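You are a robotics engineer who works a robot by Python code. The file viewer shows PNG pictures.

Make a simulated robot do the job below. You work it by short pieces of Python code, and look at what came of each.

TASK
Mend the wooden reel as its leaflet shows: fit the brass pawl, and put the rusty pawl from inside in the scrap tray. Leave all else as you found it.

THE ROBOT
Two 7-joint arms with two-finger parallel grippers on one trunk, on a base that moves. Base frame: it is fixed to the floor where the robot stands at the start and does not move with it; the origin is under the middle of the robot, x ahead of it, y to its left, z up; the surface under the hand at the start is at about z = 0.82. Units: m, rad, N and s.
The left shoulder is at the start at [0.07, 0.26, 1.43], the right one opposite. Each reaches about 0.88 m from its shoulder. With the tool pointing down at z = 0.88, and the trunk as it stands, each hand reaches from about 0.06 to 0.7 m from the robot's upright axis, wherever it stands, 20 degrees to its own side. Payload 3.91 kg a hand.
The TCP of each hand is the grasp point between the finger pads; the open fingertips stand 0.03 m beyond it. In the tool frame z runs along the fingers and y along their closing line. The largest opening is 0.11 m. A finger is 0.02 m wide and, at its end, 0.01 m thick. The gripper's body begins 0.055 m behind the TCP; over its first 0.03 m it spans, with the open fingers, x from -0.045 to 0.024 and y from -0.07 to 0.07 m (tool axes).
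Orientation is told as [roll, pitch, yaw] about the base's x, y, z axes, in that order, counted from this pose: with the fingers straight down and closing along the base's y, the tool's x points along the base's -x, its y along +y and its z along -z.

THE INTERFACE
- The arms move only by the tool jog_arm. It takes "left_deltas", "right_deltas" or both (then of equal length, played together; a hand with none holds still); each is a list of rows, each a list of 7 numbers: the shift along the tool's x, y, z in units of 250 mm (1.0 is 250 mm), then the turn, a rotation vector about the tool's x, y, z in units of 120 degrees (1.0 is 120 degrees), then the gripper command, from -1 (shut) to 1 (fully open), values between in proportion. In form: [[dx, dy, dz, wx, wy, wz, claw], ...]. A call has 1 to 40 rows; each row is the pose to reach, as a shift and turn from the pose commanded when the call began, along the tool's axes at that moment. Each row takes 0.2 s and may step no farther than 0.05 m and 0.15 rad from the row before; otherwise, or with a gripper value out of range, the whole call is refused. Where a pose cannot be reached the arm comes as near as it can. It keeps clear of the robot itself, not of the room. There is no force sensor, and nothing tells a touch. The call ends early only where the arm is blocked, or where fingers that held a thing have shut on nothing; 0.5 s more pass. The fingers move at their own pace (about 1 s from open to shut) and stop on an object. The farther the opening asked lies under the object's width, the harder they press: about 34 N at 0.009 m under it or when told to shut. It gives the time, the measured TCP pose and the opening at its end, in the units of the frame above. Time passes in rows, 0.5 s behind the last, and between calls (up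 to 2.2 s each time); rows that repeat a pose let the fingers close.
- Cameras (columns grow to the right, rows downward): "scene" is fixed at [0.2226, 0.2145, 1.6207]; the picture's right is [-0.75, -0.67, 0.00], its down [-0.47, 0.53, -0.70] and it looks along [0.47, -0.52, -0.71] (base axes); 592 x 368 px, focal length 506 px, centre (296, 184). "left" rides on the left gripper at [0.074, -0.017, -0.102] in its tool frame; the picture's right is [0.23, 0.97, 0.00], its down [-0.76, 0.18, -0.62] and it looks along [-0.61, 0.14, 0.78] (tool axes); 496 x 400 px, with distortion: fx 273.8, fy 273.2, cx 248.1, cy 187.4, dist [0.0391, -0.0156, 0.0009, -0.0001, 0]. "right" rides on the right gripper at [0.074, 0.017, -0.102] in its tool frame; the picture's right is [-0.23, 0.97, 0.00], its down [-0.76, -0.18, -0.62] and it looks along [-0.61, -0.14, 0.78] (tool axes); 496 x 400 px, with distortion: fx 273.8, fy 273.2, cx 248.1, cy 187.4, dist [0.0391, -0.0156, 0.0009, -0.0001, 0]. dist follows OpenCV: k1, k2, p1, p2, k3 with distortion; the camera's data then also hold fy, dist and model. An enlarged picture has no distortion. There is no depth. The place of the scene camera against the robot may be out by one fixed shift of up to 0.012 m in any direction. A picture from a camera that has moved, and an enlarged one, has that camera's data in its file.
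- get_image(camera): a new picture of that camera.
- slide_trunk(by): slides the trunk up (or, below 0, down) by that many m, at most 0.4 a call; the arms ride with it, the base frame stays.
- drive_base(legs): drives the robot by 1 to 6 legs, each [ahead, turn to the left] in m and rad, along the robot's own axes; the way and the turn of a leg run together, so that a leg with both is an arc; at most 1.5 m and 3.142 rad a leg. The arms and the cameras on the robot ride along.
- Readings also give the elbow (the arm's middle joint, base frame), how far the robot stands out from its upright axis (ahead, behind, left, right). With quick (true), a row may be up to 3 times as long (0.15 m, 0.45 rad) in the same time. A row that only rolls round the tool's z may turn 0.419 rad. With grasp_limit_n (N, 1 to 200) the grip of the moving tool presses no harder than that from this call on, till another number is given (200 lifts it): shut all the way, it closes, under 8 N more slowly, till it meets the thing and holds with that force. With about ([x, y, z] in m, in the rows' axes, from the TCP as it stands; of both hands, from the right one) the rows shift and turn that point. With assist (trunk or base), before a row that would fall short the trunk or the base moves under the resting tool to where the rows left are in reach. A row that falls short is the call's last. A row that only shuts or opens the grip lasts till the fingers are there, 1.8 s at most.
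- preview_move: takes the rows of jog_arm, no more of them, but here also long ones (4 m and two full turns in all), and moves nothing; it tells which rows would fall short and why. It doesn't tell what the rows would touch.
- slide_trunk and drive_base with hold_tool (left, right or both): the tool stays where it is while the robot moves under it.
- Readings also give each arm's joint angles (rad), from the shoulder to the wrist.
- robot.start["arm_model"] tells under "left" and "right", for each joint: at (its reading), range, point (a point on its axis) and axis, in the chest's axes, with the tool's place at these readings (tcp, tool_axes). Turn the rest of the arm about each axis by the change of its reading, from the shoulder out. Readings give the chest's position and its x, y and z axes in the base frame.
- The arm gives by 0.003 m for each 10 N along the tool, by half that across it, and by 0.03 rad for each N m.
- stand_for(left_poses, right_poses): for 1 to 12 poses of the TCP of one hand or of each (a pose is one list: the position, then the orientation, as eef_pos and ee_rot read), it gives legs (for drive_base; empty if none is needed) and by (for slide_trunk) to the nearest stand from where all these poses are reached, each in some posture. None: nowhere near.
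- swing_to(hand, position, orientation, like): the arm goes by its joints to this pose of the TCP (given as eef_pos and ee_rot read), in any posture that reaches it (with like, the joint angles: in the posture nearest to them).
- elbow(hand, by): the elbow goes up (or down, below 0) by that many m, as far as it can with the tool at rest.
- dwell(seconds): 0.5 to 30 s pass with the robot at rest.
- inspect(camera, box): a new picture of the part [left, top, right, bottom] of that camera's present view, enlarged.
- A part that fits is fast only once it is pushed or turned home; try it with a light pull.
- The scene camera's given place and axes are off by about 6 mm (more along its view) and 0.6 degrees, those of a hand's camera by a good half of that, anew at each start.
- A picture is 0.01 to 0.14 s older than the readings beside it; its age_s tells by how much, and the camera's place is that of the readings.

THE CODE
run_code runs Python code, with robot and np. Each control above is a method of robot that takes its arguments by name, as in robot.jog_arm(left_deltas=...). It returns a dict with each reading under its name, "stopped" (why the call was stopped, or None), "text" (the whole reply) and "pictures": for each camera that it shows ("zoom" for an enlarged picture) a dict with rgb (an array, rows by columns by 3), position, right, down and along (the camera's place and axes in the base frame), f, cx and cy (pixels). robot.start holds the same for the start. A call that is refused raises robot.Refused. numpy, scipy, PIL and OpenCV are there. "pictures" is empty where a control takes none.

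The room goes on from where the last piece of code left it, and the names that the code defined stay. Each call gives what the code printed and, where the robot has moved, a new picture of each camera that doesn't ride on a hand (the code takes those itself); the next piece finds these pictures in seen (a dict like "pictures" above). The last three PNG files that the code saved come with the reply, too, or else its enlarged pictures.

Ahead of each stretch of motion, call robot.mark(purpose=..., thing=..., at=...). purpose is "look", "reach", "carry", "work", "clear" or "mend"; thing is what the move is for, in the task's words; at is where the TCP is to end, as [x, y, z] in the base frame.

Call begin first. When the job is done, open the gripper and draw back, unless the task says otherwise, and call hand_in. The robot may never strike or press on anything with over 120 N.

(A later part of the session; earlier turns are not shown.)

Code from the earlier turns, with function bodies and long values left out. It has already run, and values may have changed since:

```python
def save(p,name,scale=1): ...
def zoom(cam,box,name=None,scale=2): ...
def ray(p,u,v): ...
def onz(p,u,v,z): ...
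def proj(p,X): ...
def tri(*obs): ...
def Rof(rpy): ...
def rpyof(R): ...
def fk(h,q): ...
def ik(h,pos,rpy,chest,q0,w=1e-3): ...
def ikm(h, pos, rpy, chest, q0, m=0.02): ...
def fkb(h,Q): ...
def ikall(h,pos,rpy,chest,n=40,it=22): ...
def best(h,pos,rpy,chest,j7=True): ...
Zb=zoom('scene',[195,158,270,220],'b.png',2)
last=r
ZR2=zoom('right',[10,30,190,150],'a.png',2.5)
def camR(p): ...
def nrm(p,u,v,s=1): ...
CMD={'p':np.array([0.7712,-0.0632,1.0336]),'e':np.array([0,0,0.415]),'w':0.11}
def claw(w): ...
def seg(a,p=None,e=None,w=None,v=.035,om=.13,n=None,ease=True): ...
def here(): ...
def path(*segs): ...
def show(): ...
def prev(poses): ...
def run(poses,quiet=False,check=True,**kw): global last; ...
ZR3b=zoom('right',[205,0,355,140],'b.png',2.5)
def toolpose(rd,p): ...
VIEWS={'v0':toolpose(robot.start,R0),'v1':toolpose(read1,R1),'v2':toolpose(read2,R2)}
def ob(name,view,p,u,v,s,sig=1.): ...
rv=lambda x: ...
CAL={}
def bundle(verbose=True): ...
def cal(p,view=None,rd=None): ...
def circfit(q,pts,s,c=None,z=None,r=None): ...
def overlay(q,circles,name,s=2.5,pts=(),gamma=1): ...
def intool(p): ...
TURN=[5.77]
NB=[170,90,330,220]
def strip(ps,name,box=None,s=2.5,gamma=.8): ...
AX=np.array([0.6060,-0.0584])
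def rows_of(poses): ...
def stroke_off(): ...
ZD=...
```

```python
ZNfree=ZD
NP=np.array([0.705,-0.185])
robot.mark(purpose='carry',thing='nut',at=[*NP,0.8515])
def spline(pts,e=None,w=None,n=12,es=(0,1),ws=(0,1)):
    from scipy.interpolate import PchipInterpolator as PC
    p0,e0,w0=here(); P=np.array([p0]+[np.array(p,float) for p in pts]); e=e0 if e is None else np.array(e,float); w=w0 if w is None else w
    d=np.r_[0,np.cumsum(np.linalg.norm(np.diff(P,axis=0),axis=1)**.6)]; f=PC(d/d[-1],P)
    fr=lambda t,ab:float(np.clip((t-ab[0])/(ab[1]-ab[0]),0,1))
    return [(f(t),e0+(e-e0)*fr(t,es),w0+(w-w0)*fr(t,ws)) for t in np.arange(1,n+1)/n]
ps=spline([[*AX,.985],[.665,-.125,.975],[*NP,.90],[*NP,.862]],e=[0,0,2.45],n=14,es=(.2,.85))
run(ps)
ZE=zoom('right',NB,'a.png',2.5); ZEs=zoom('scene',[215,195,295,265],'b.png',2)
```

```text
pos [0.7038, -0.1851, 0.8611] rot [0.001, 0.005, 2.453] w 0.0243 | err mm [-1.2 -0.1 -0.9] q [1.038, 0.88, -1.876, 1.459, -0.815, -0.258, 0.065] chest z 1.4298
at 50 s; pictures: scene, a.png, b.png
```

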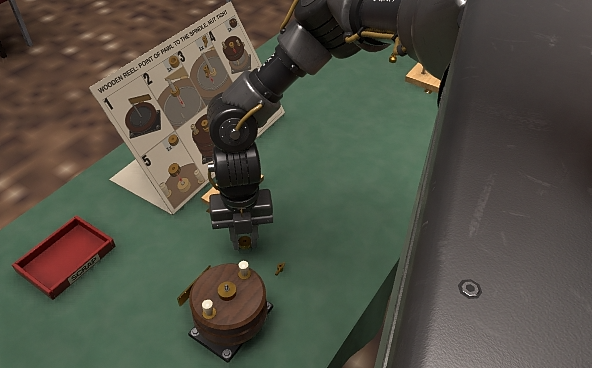

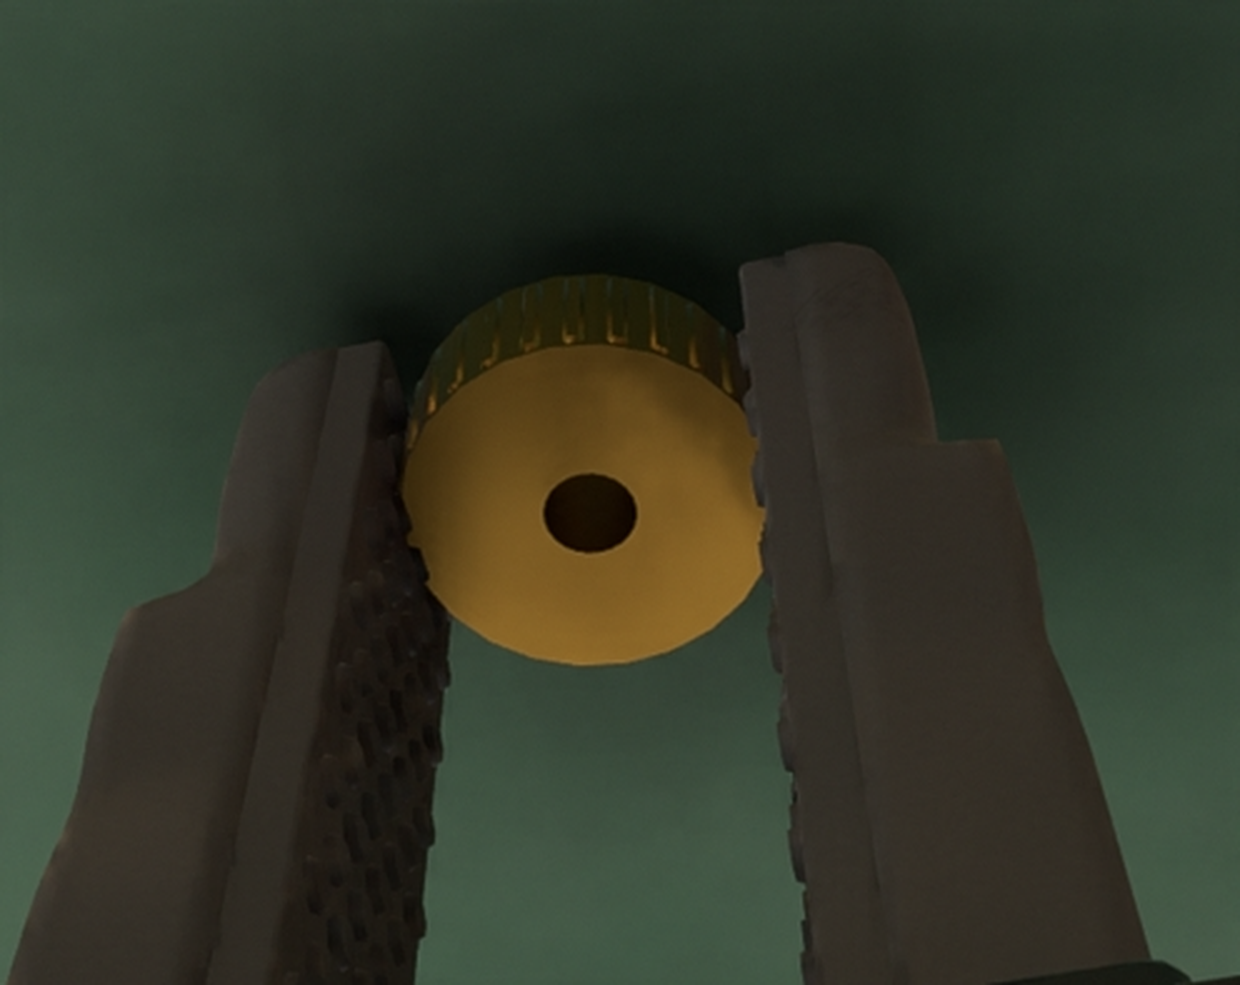

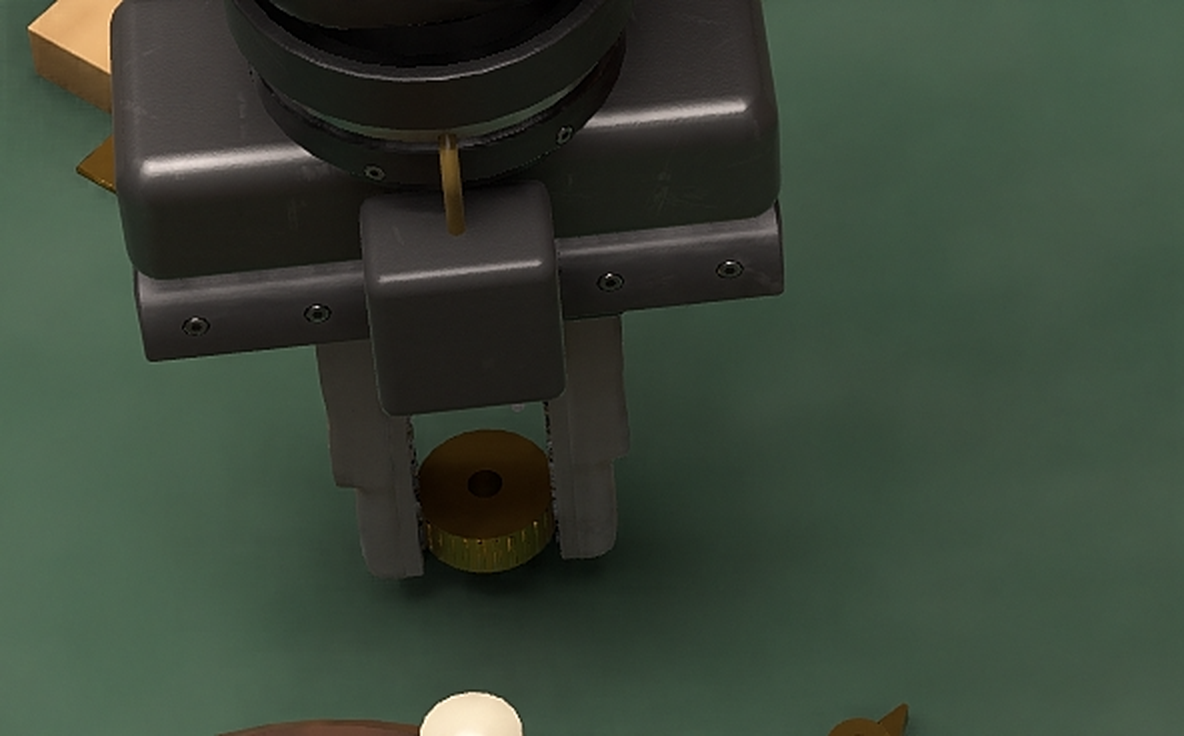

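```python
Z10=zoom('scene',[195,255,265,320],'c.png',2)
run(path(dict(p=[*NP,.8515],n=2)))
robot.mark(purpose='clear',thing='nut',at=[*NP,0.9])
run(path(dict(w=.042,n=1)))
ZF=zoom('right',NB,'a.png',2.5); rF=last
robot.mark(purpose='reach',thing='spool of the wooden reel',at=[*AX,0.9415])
run(spline([[*NP,.90],[.67,-.135,.975],[*AX,.978]],e=[0,0,1.71],n=10,es=(.2,.9)))
ZG=zoom('right',[150,0,350,200],'b.png',2.5); rG=last; print(toolpose(last,ZG)[0])
```

```text
pos [0.7048, -0.1849, 0.8517] rot [0.001, 0.003, 2.455] w 0.0243 | err mm [-0.2  0.1  0.2] q [1.019, 0.864, -1.878, 1.424, -0.796, -0.25, 0.049] chest z 1.4298
pos [0.7052, -0.1852, 0.8514] rot [-0.002, -0.005, 2.454] w 0.0423 | err mm [ 0.2 -0.2 -0.1] q [1.019, 0.866, -1.876, 1.419, -0.792, -0.237, 0.044] chest z 1.4298
pos [0.605, -0.0593, 0.9775] rot [-0.001, 0.001, 1.714] w 0.0423 | err mm [-1.  -0.9 -0.5] q [1.234, 0.714, -1.841, 2.025, -1.229, -0.442, 1.539] chest z 1.4302
[ 0.6049 -0.0585  0.9781]
at 54 s; pictures: scene, c.png, a.png, b.png
```

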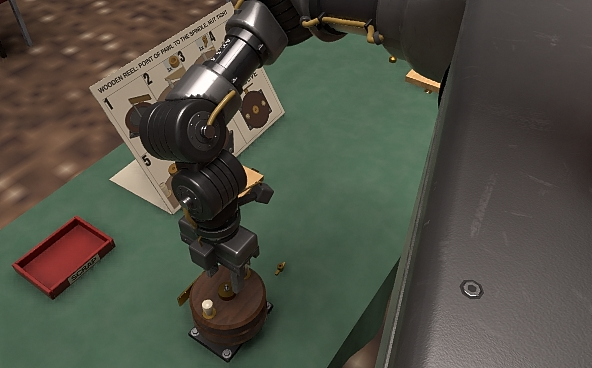

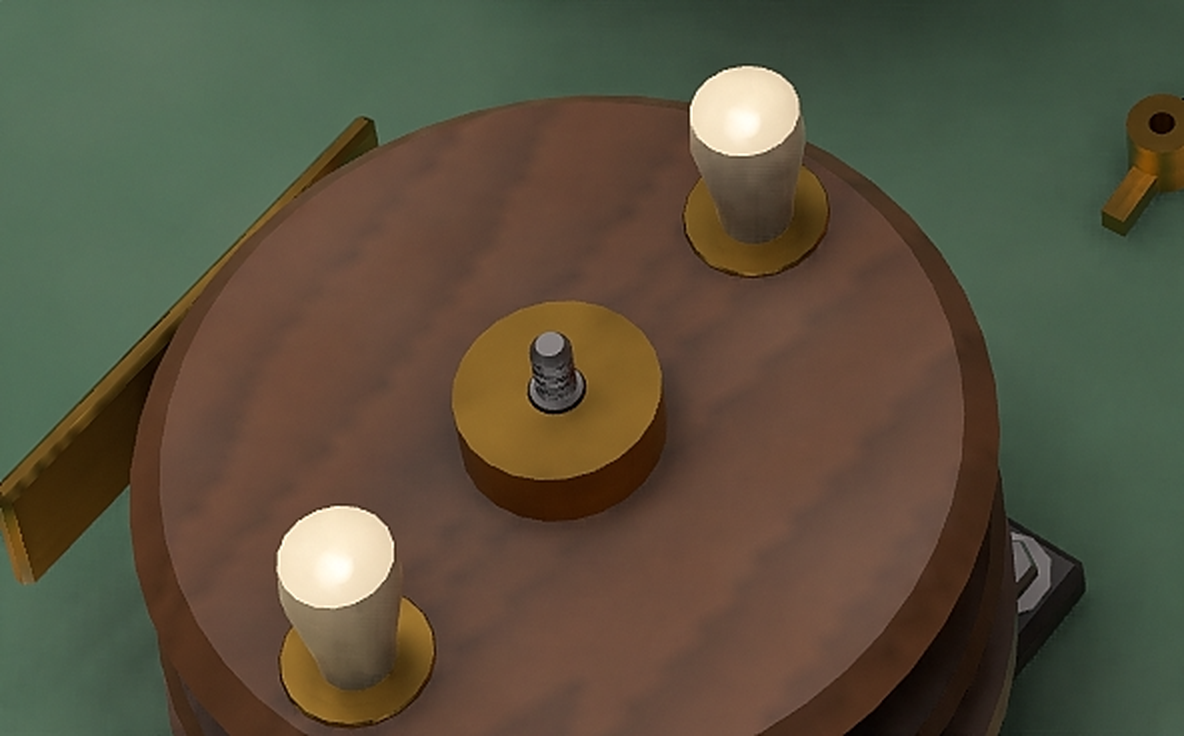

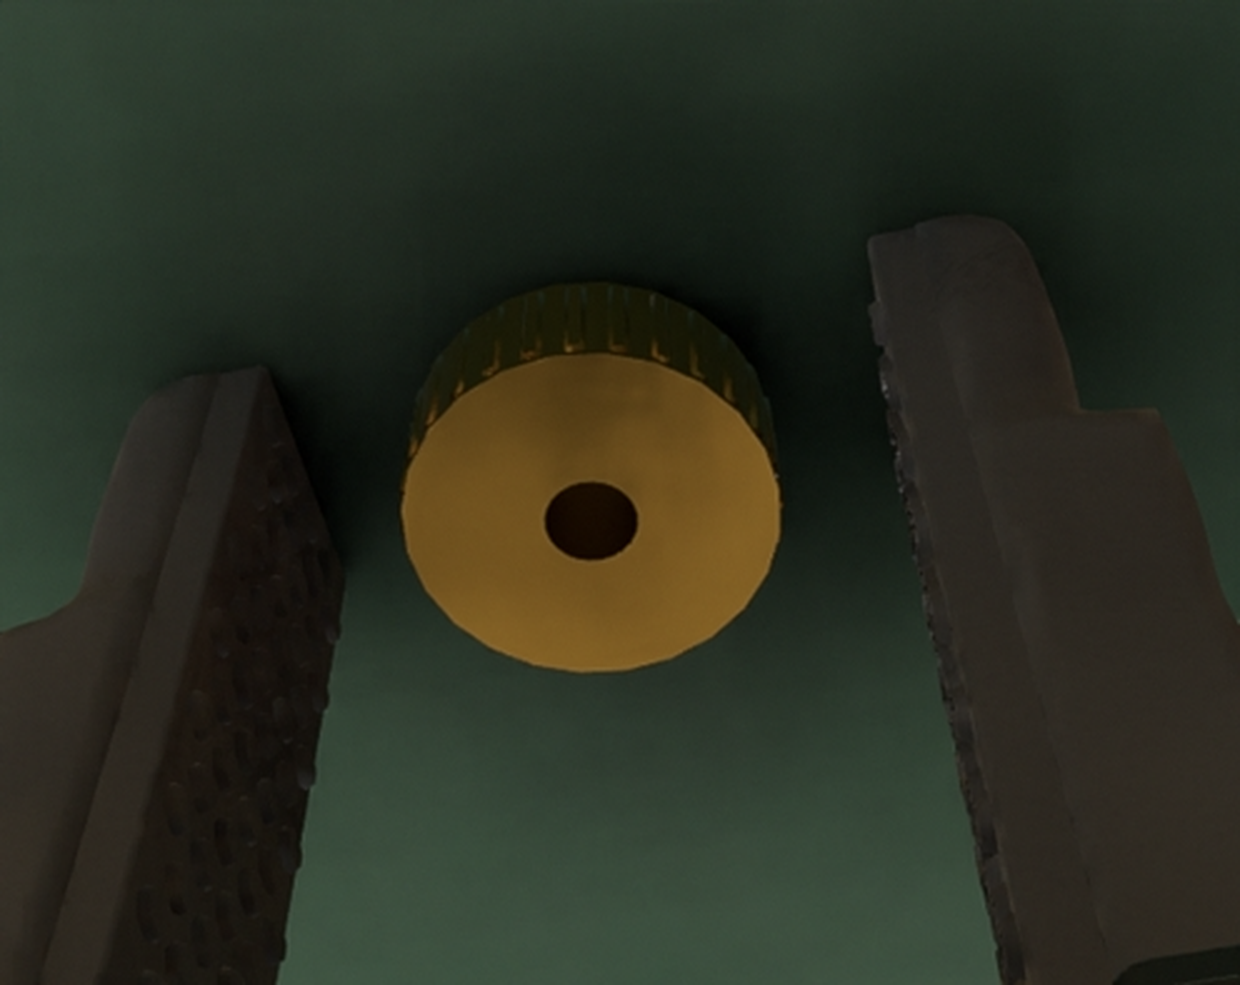

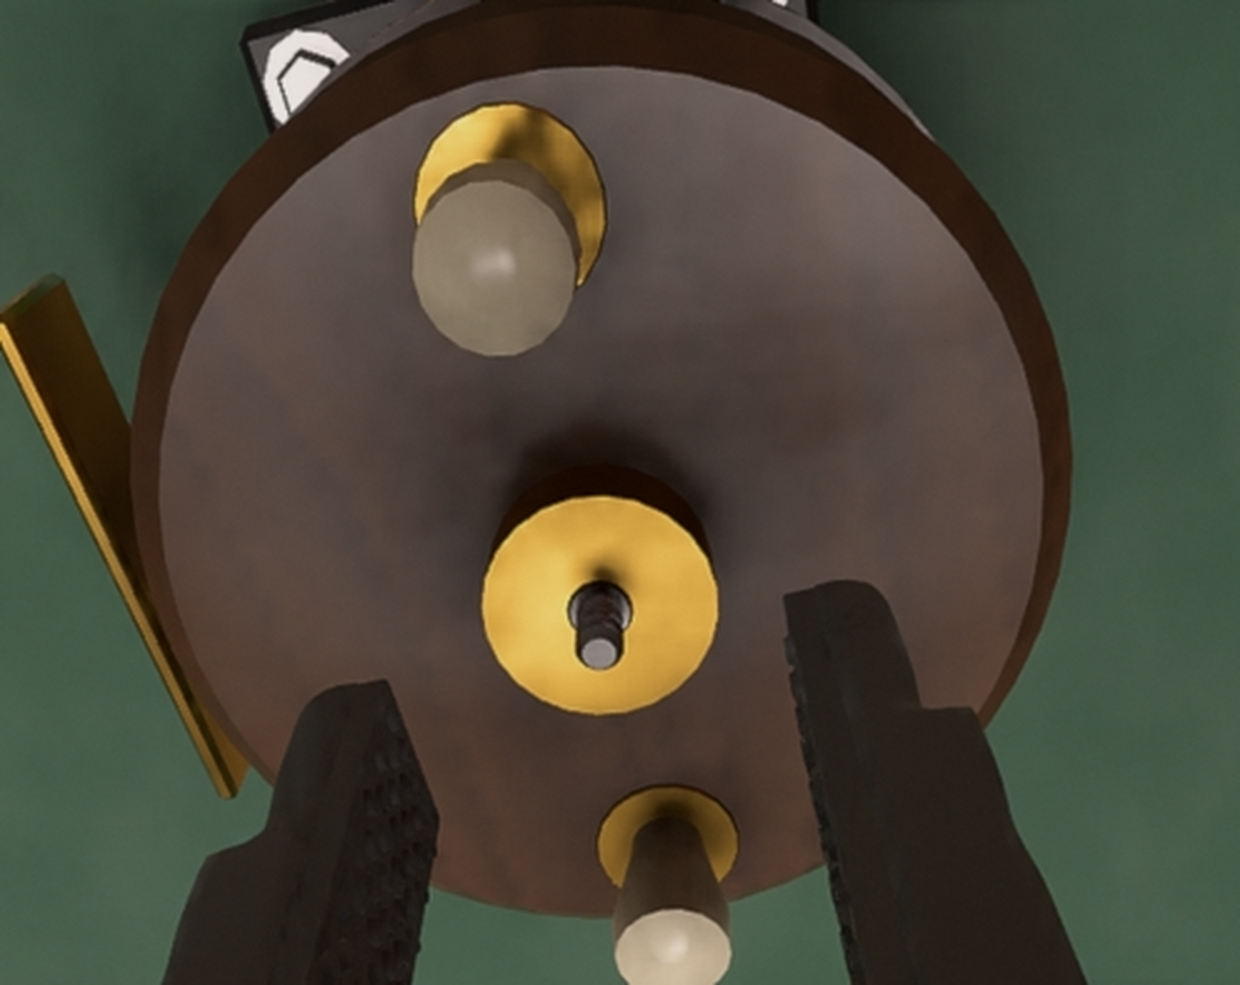

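```python
VIEWS['vG']=toolpose(rG,ZG)
ob('tip','vG',ZG,599,652,2.5);ob('tip','S',Z10,551,345,2);ob('tip','v2',ZR3b,369,285,2.5)
ob('hR','vG',ZG,494,270,2.5,3)
bundle(False); print({k:CAL['X'][k] for k in('tip','nut','pawl','hole','hR','hL')},CAL['T']['vG'][0])
q=cal(Z10,'S')
print('hub top',circfit(q,[(453,398),(565,300),(662,385),(553,479)],2,c=AX))
print('spool top',circfit(q,[(160,470),(590,96),(964,415)],2,c=AX))
q=cal(ZG,'vG')
print('hub top',circfit(q,[(482,605),(600,495),(718,605),(600,714)],2.5,c=AX),circfit(q,[(482,605),(600,495),(718,605),(600,714)],2.5,r=.015))
print('spool top',circfit(q,[(159,490),(600,65),(1043,490)],2.5,c=AX))
print('nut on table',circfit(cal(ZF,rd=rF),[(403,515),(590,353),(779,510),(592,673)],2.5,r=.013))
```

```text
{'tip': array([ 0.6057, -0.0584,  0.932 ]), 'nut': array([ 0.6057, -0.0584,  0.935 ]), 'pawl': array([ 0.6182, -0.195 ,  0.8315]), 'hole': array([ 0.8379, -0.277 ,  0.8327]), 'hR': array([ 0.6121, -0.1027,  0.936 ]), 'hL': array([ 0.5995, -0.0142,  0.9361])} [ 0.6051 -0.0588  0.978 ]
hub top (array([ 0.606 , -0.0584]), np.float64(0.9201387576329766), np.float64(0.014871466045254628), np.float64(0.0002328517095558976))
spool top (array([ 0.606 , -0.0584]), np.float64(0.9106626783578438), np.float64(0.057533321515689885), np.float64(0.00030186630196171044))
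hub top (array([ 0.606 , -0.0584]), np.float64(0.9207662581806643), np.float64(0.01500673357097174), np.float64(0.00039426975097130515)) (array([ 0.6056, -0.0584]), np.float64(0.9208167449074703), 0.015, np.float64(2.2394366232735344e-05))
spool top (array([ 0.606 , -0.0584]), np.float64(0.9096438461413071), np.float64(0.05783573660067508), np.float64(0.00041126606231876167))
nut on table (array([ 0.7044, -0.1837]), np.float64(0.8328239297373461), 0.013, np.float64(6.376369536211478e-05))
at 54 s; pictures: none, as the robot has not moved
```

```python
AX=np.array([0.6058,-0.0584])
CMD['p']=CMD['p']+[-.0005,-.0002,0]
run(path(dict(p=[*AX,.9422],v=.02)))
ZH0=zoom('right',NB); rH0=last
run(path(dict(w=0,n=1)))
ZH=zoom('right',NB,'a.png',2.5); rH=last; print(toolpose(last,ZH)[0]); ZHw=zoom('right',[130,20,370,240])
robot.mark(purpose='carry',thing='spool of the wooden reel',at=[0.838,-0.277,0.90])
ps=path(dict(p=[*AX,1.035],v=.014)); prev(ps)
```

```text
pos [0.605, -0.0584, 0.9411] rot [0.001, 0.003, 1.716] w 0.0423 | err mm [-0.8  0.  -1.1] q [1.159, 0.7, -1.848, 1.925, -1.155, -0.48, 1.438] chest z 1.4302
pos [0.6052, -0.0586, 0.9409] rot [0.001, 0.001, 1.716] w 0.0296 | err mm [-0.6 -0.2 -1.3] q [1.157, 0.7, -1.847, 1.923, -1.154, -0.48, 1.436] chest z 1.4302
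[ 0.6055 -0.0578  0.9414]
every row is in reach
at 56 s; pictures: scene, a.png
```

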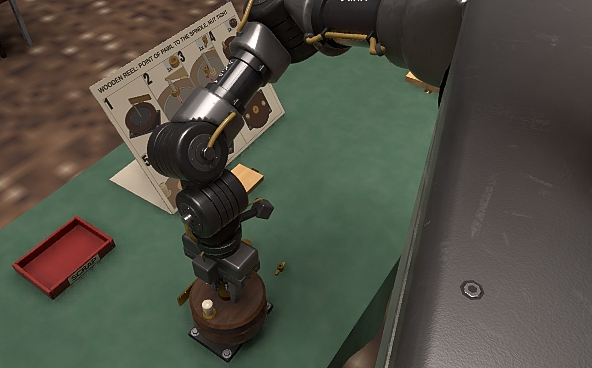

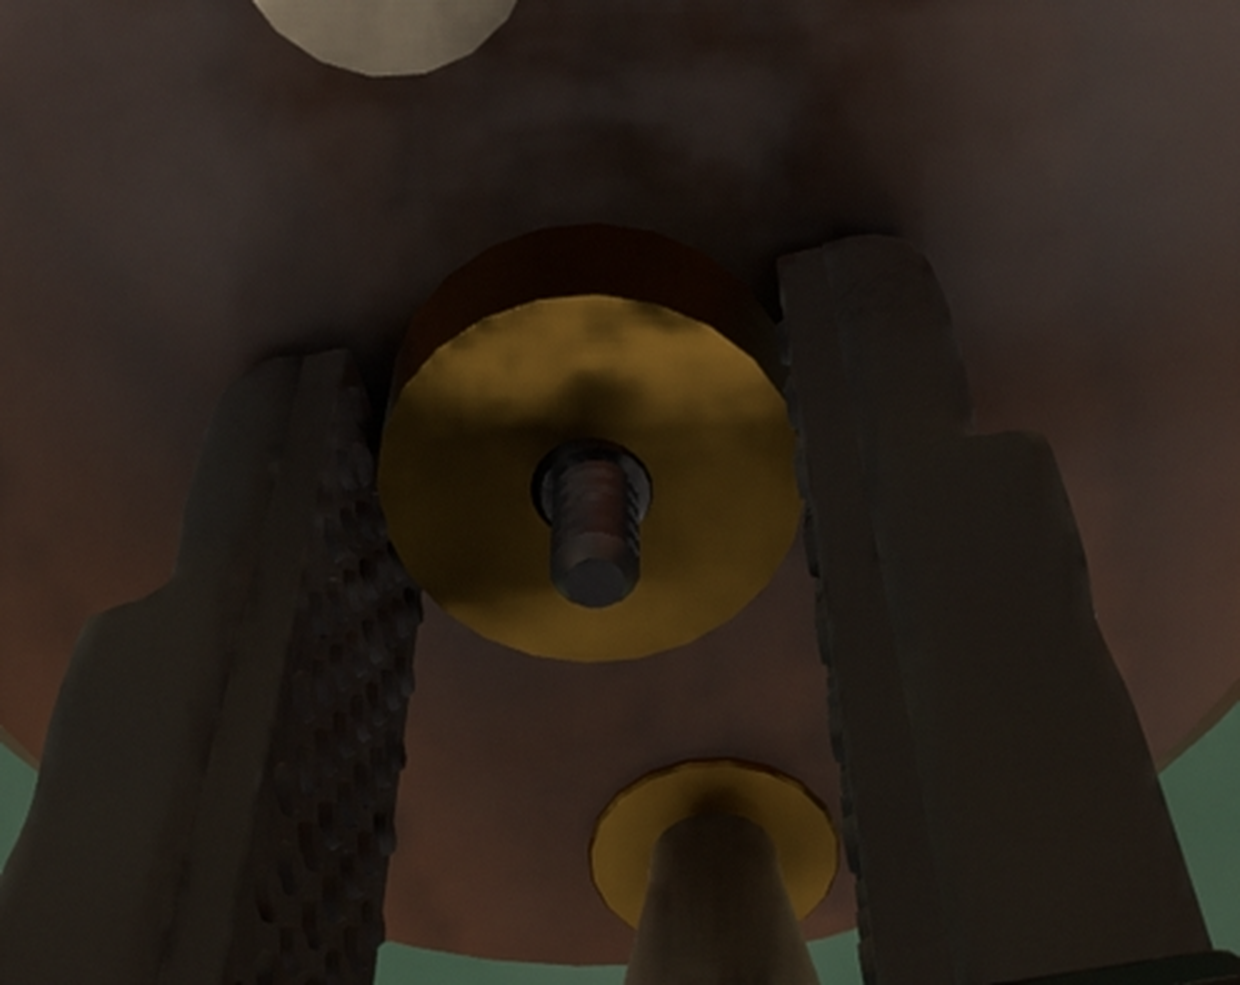

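```python
run(ps)
ZI=zoom('right',NB,'a.png',2.5); rI=last; print(toolpose(last,ZI)[0]); ZIw=zoom('right',[130,20,370,240])
ZIs=zoom('scene',[160,205,290,365],'b.png',2.5)
RI=robot.get_image(camera='right')['pictures']['right']; save(RI,'c.png',2)
```

```text
pos [0.6072, -0.0594, 1.0334] rot [0.001, 0.001, 1.716] w 0.0296 | err mm [ 1.4 -1.  -1.6] q [1.454, 0.712, -1.958, 2.166, -1.229, -0.33, 1.686] chest z 1.4296
[ 0.607  -0.0584  1.0338]
at 58 s; pictures: scene, a.png, b.png, c.png
```

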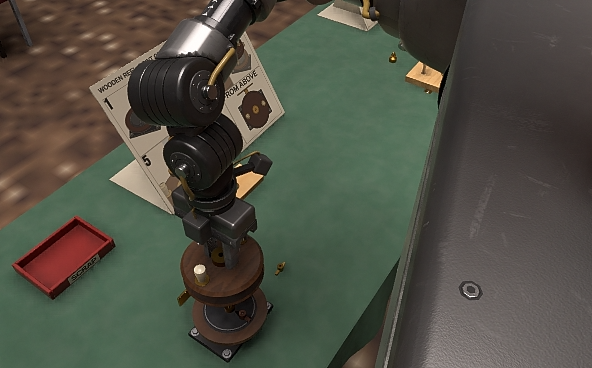

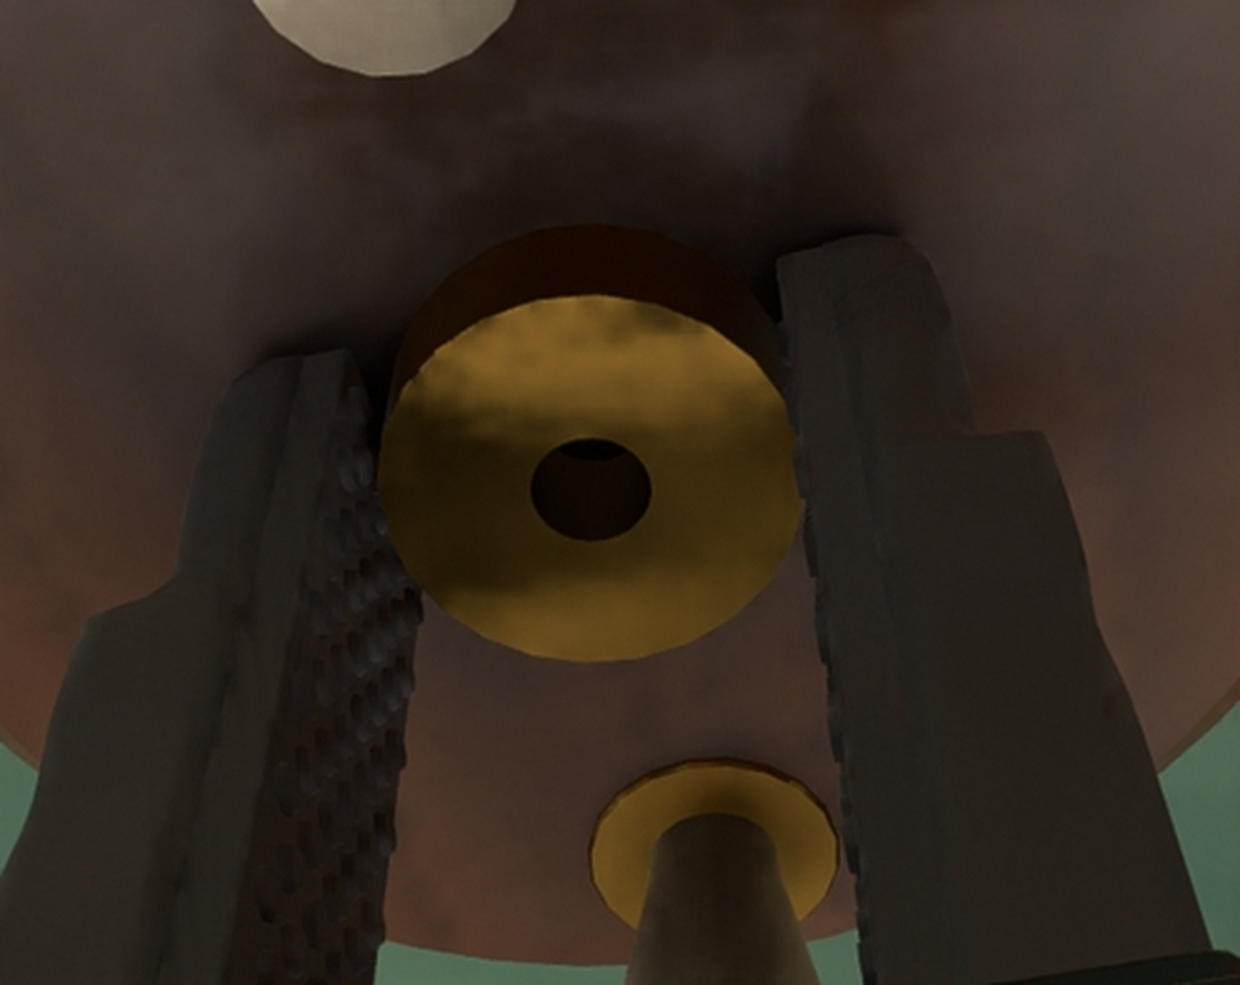

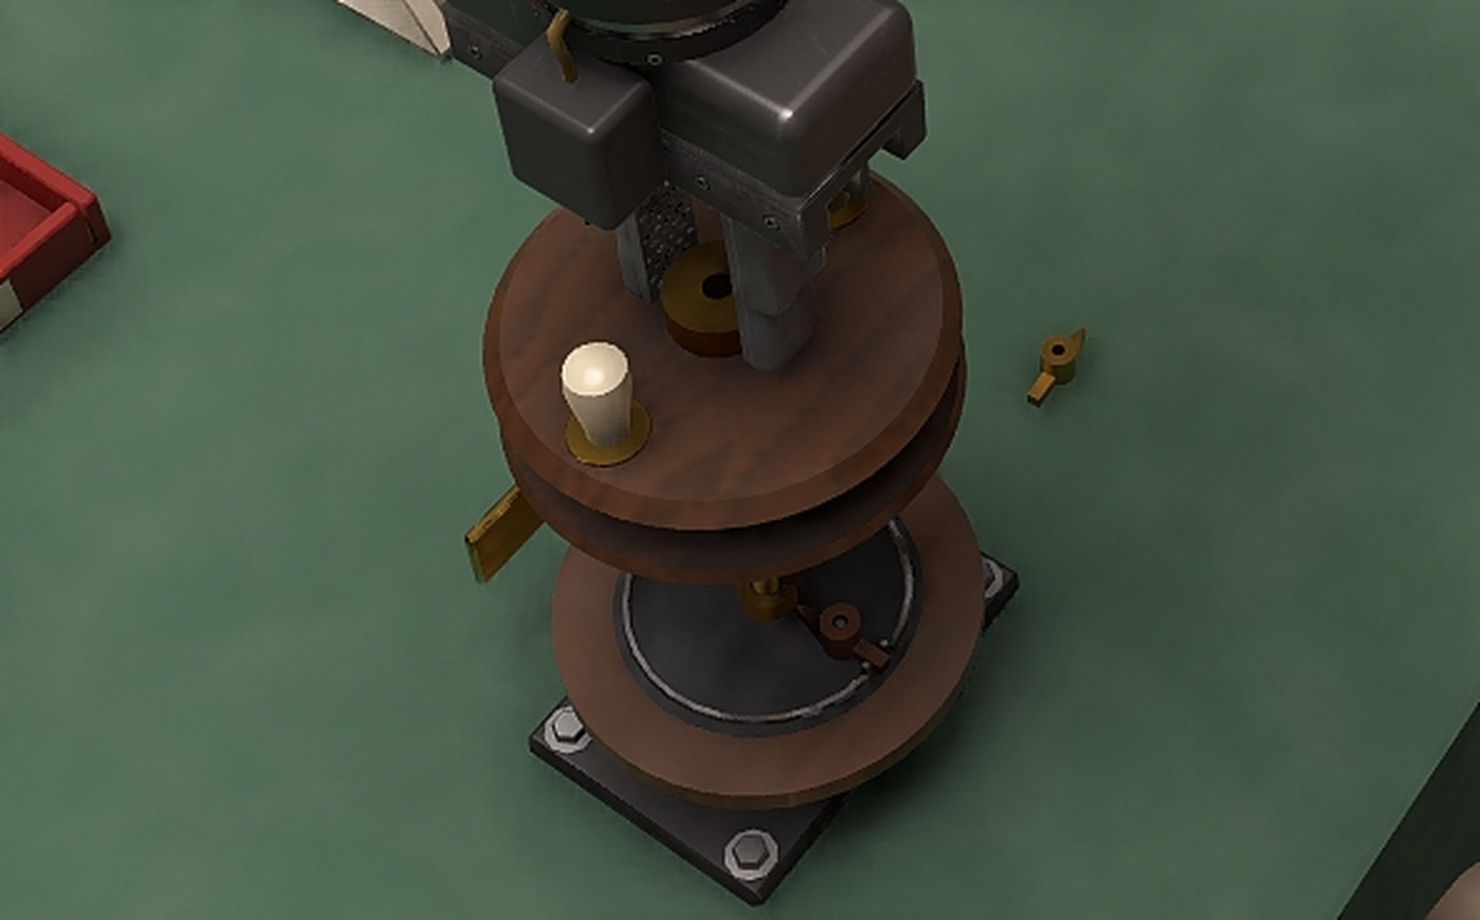

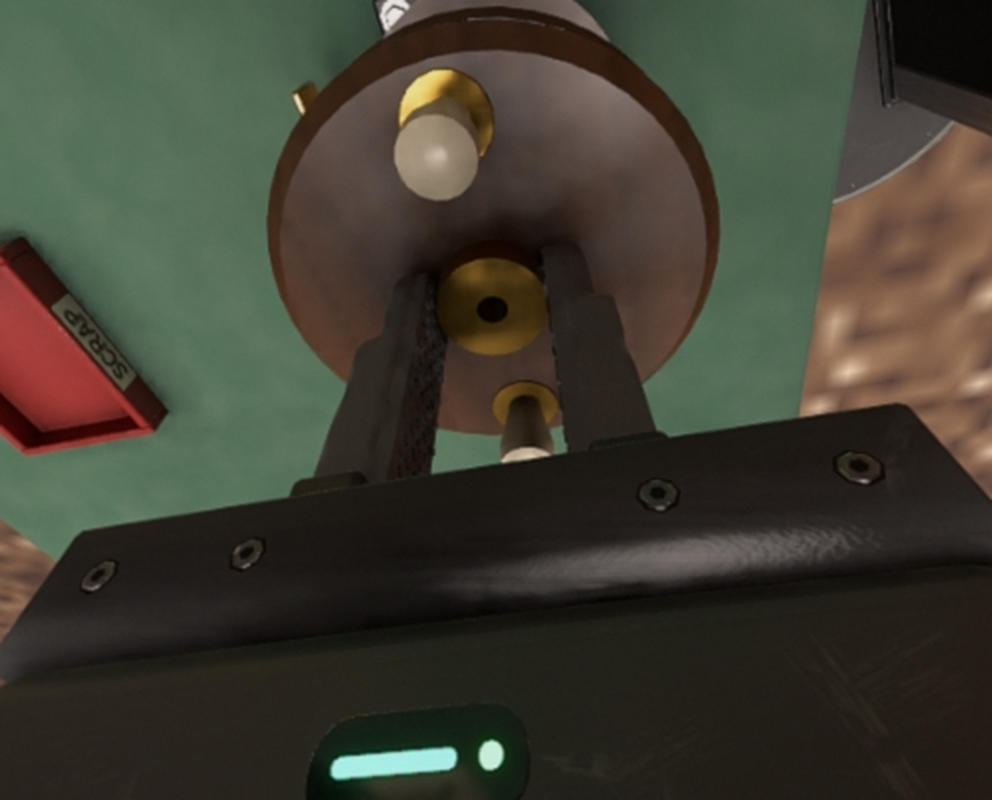

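```python
q=cal(Zb,'S'); a=onz(q,5/2,575/2,.821); b=onz(q,625/2,0,.821); d=(b-a)/np.linalg.norm(b-a)
HB=CAL['X']['hole'][:2].copy(); print('leaflet edge gap',np.cross(d,np.r_[HB,.821]-a)[2])
q=cal(ZR2,'v1'); a=onz(q,0,778/2.5,.823); b=onz(q,1100/2.5,805/2.5,.823); d=(b-a)/np.linalg.norm(b-a); print(np.cross(d,np.r_[HB,.823]-a)[2])
ps=spline([[.72,-.168,1.02],[HB[0]-.012,HB[1]+.008,.96],[*HB,.92]],n=13)
run(ps)
ZJs=zoom('scene',[180,120,290,225],'a.png',2.5)
Z11=zoom('scene',[205,280,270,335],'b.png',2.5)
RJ=robot.get_image(camera='right')['pictures']['right']; save(RJ,'c.png',2); rJ=last
```

```text
leaflet edge gap -0.06090979084255313
0.06001756291168295
pos [0.8384, -0.2765, 0.9187] rot [0.003, 0.0, 1.706] w 0.0296 | err mm [ 0.5  0.5 -1.3] q [1.234, 0.846, -2.021, 0.939, -0.86, 0.201, 0.497] chest z 1.4307
at 61 s; pictures: scene, a.png, b.png, c.png
```

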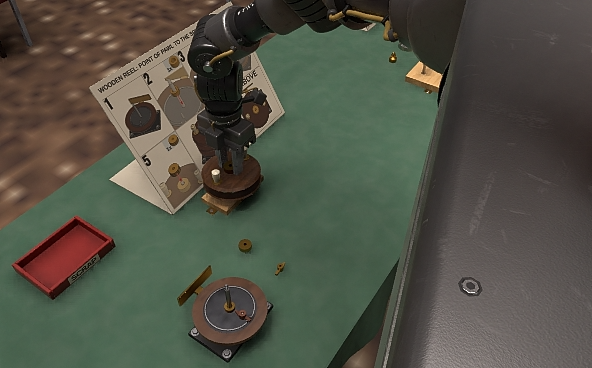

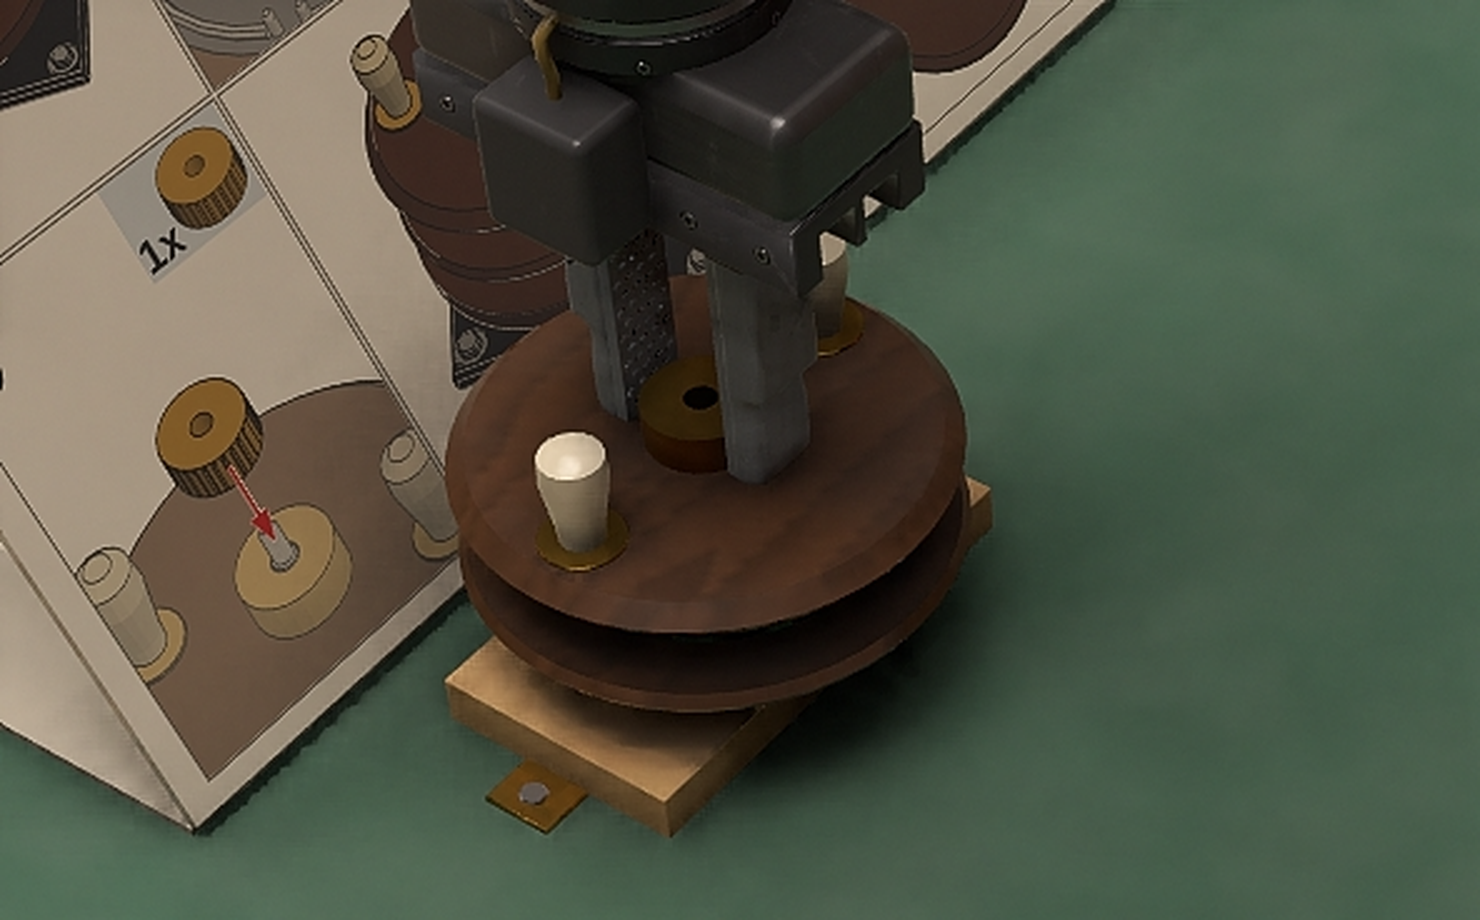

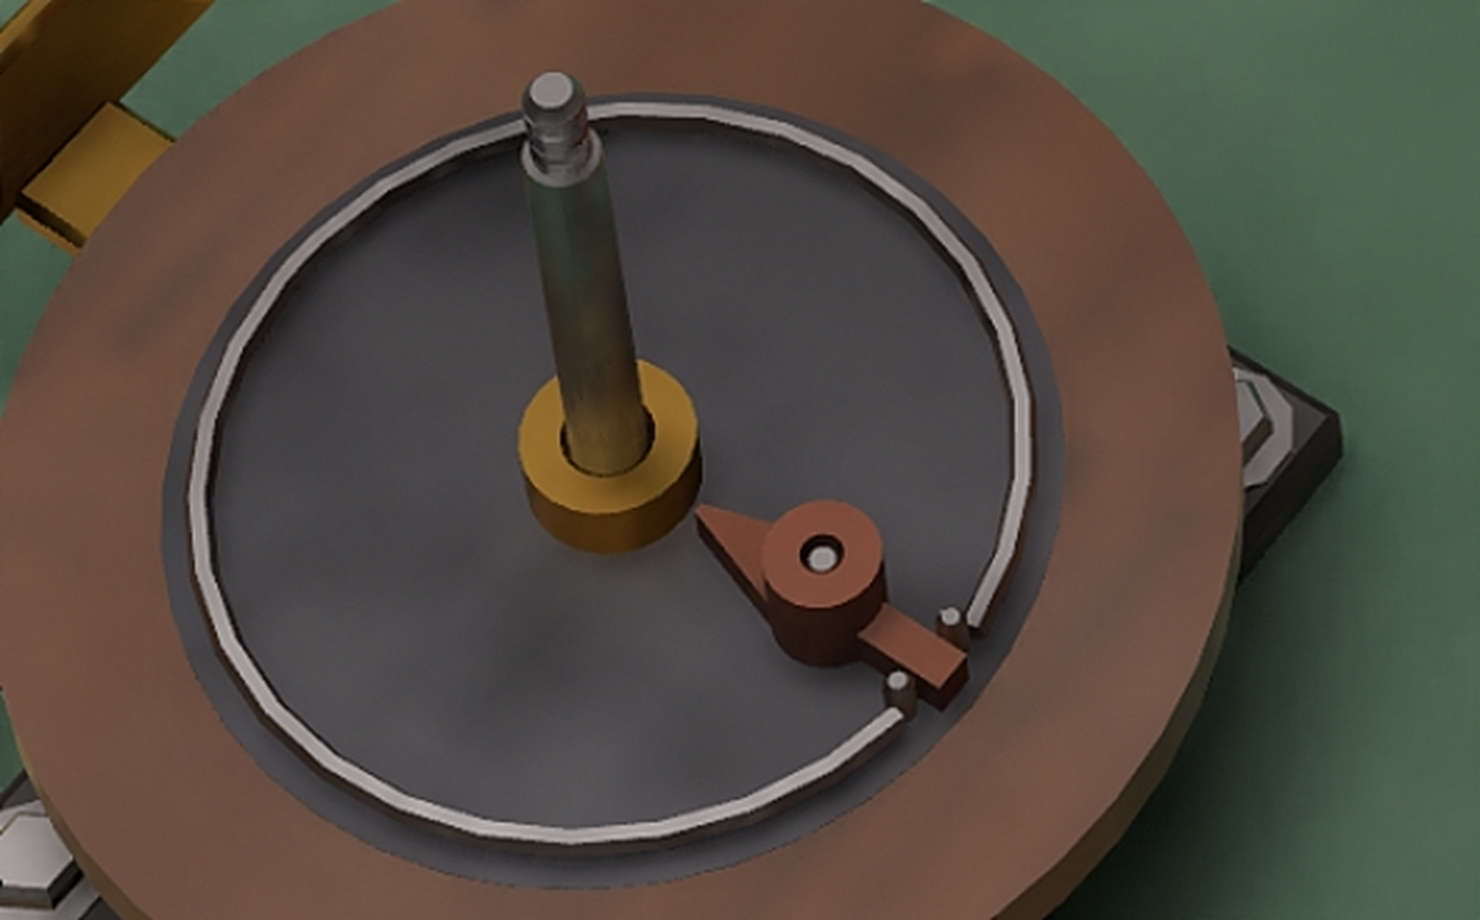

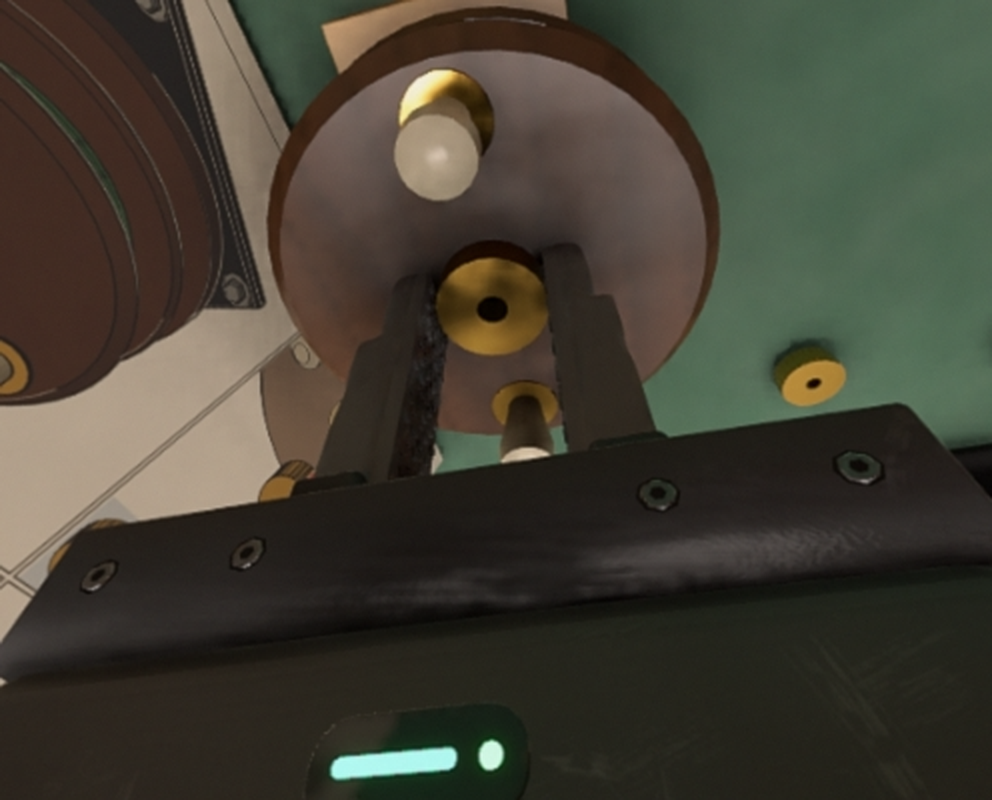

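```python
ZJ=zoom('right',[150,0,300,80],'a.png',2.5)
q=cal(Z11,'S')
print('bush top',circfit(q,[(519,440),(605,514),(698,430),(640,361)],2.5,c=AX))
print('plate',circfit(q,[(162,510),(580,888),(1063,450),(660,93)],2.5,c=AX))
print('tip',onz(q,551/2.5,90/2.5,.932))
q=cal(ZJs,'S'); P,R=toolpose(rJ,ZJ); print(P)
print('hub',onz(q,701/2.5,397/2.5,P[2]-.021))
print('low flange',circfit(q,[(462,555),(540,670),(710,712),(880,660),(969,500)],2.5,c=P[:2]))
```

```text
bush top (array([ 0.6058, -0.0584]), np.float64(0.869510064267649), np.float64(0.008959316654954497), np.float64(4.475101057816941e-05))
plate (array([ 0.6058, -0.0584]), np.float64(0.8618443362031188), np.float64(0.045529136413599625), np.float64(0.0001136246856416126))
tip [ 0.6058 -0.0583  0.932 ]
[ 0.8383 -0.2763  0.9181]
hub [ 0.8374 -0.276   0.8971]
low flange (array([ 0.8383, -0.2763]), np.float64(0.8526275974707496), np.float64(0.06205367632801783), np.float64(0.0007529389337775846))
at 61 s; pictures: a.png
```

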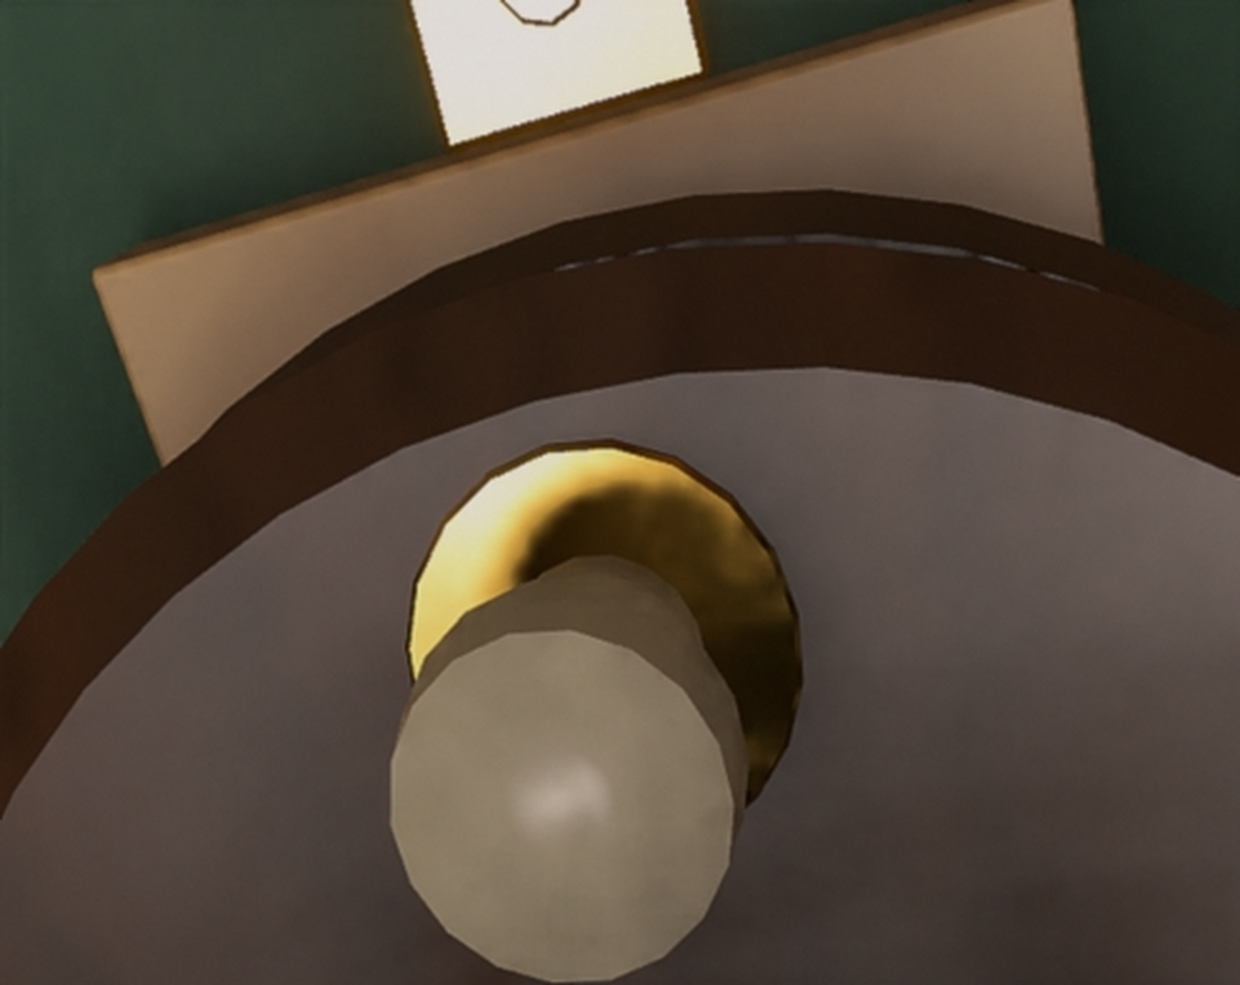

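```python
q=cal(ZJ,rd=rJ); print(onz(q,93/2.5,272/2.5,.8325),CAL['X']['bFR'],onz(q,1070/2.5,-12/2.5,.8325),CAL['X']['bNR'])
VIEWS['vJ']=toolpose(rJ,ZJ); ob('bFR','vJ',ZJ,93,272,2.5,2); ob('bNR','vJ',ZJ,1070,-12,2.5,4); bundle(False); print(CAL['X']['hole'],CAL['T']['vJ'][0])
dxy=CAL['X']['hole'][:2]-CAL['T']['vJ'][0][:2]; print(dxy)
assert np.linalg.norm(dxy)<.003
HB=CMD['p'][:2]+dxy
run(path(dict(p=[*HB,.8995],v=.008)))
ZK=zoom('right',NB,'a.png',2.5); print(toolpose(last,ZK)[0]); ZKs=zoom('scene',[180,120,290,225],'b.png',2.5)
```

```text
[ 0.8822 -0.3362  0.8325] [ 0.8815 -0.3358  0.8327] [ 0.8135 -0.3459  0.8325] [ 0.8126 -0.3454  0.8328]
[ 0.8381 -0.277   0.8327] [ 0.8382 -0.2764  0.9181]
[-0.0001 -0.0006]
pos [0.8382, -0.2771, 0.8996] rot [-0.002, -0.002, 1.707] w 0.0296 | err mm [0.4 0.5 0.1] q [1.183, 0.806, -2.021, 0.857, -0.826, 0.23, 0.483] chest z 1.4299
[ 0.8384 -0.2768  0.8992]
at 62 s; pictures: scene, a.png, b.png
```

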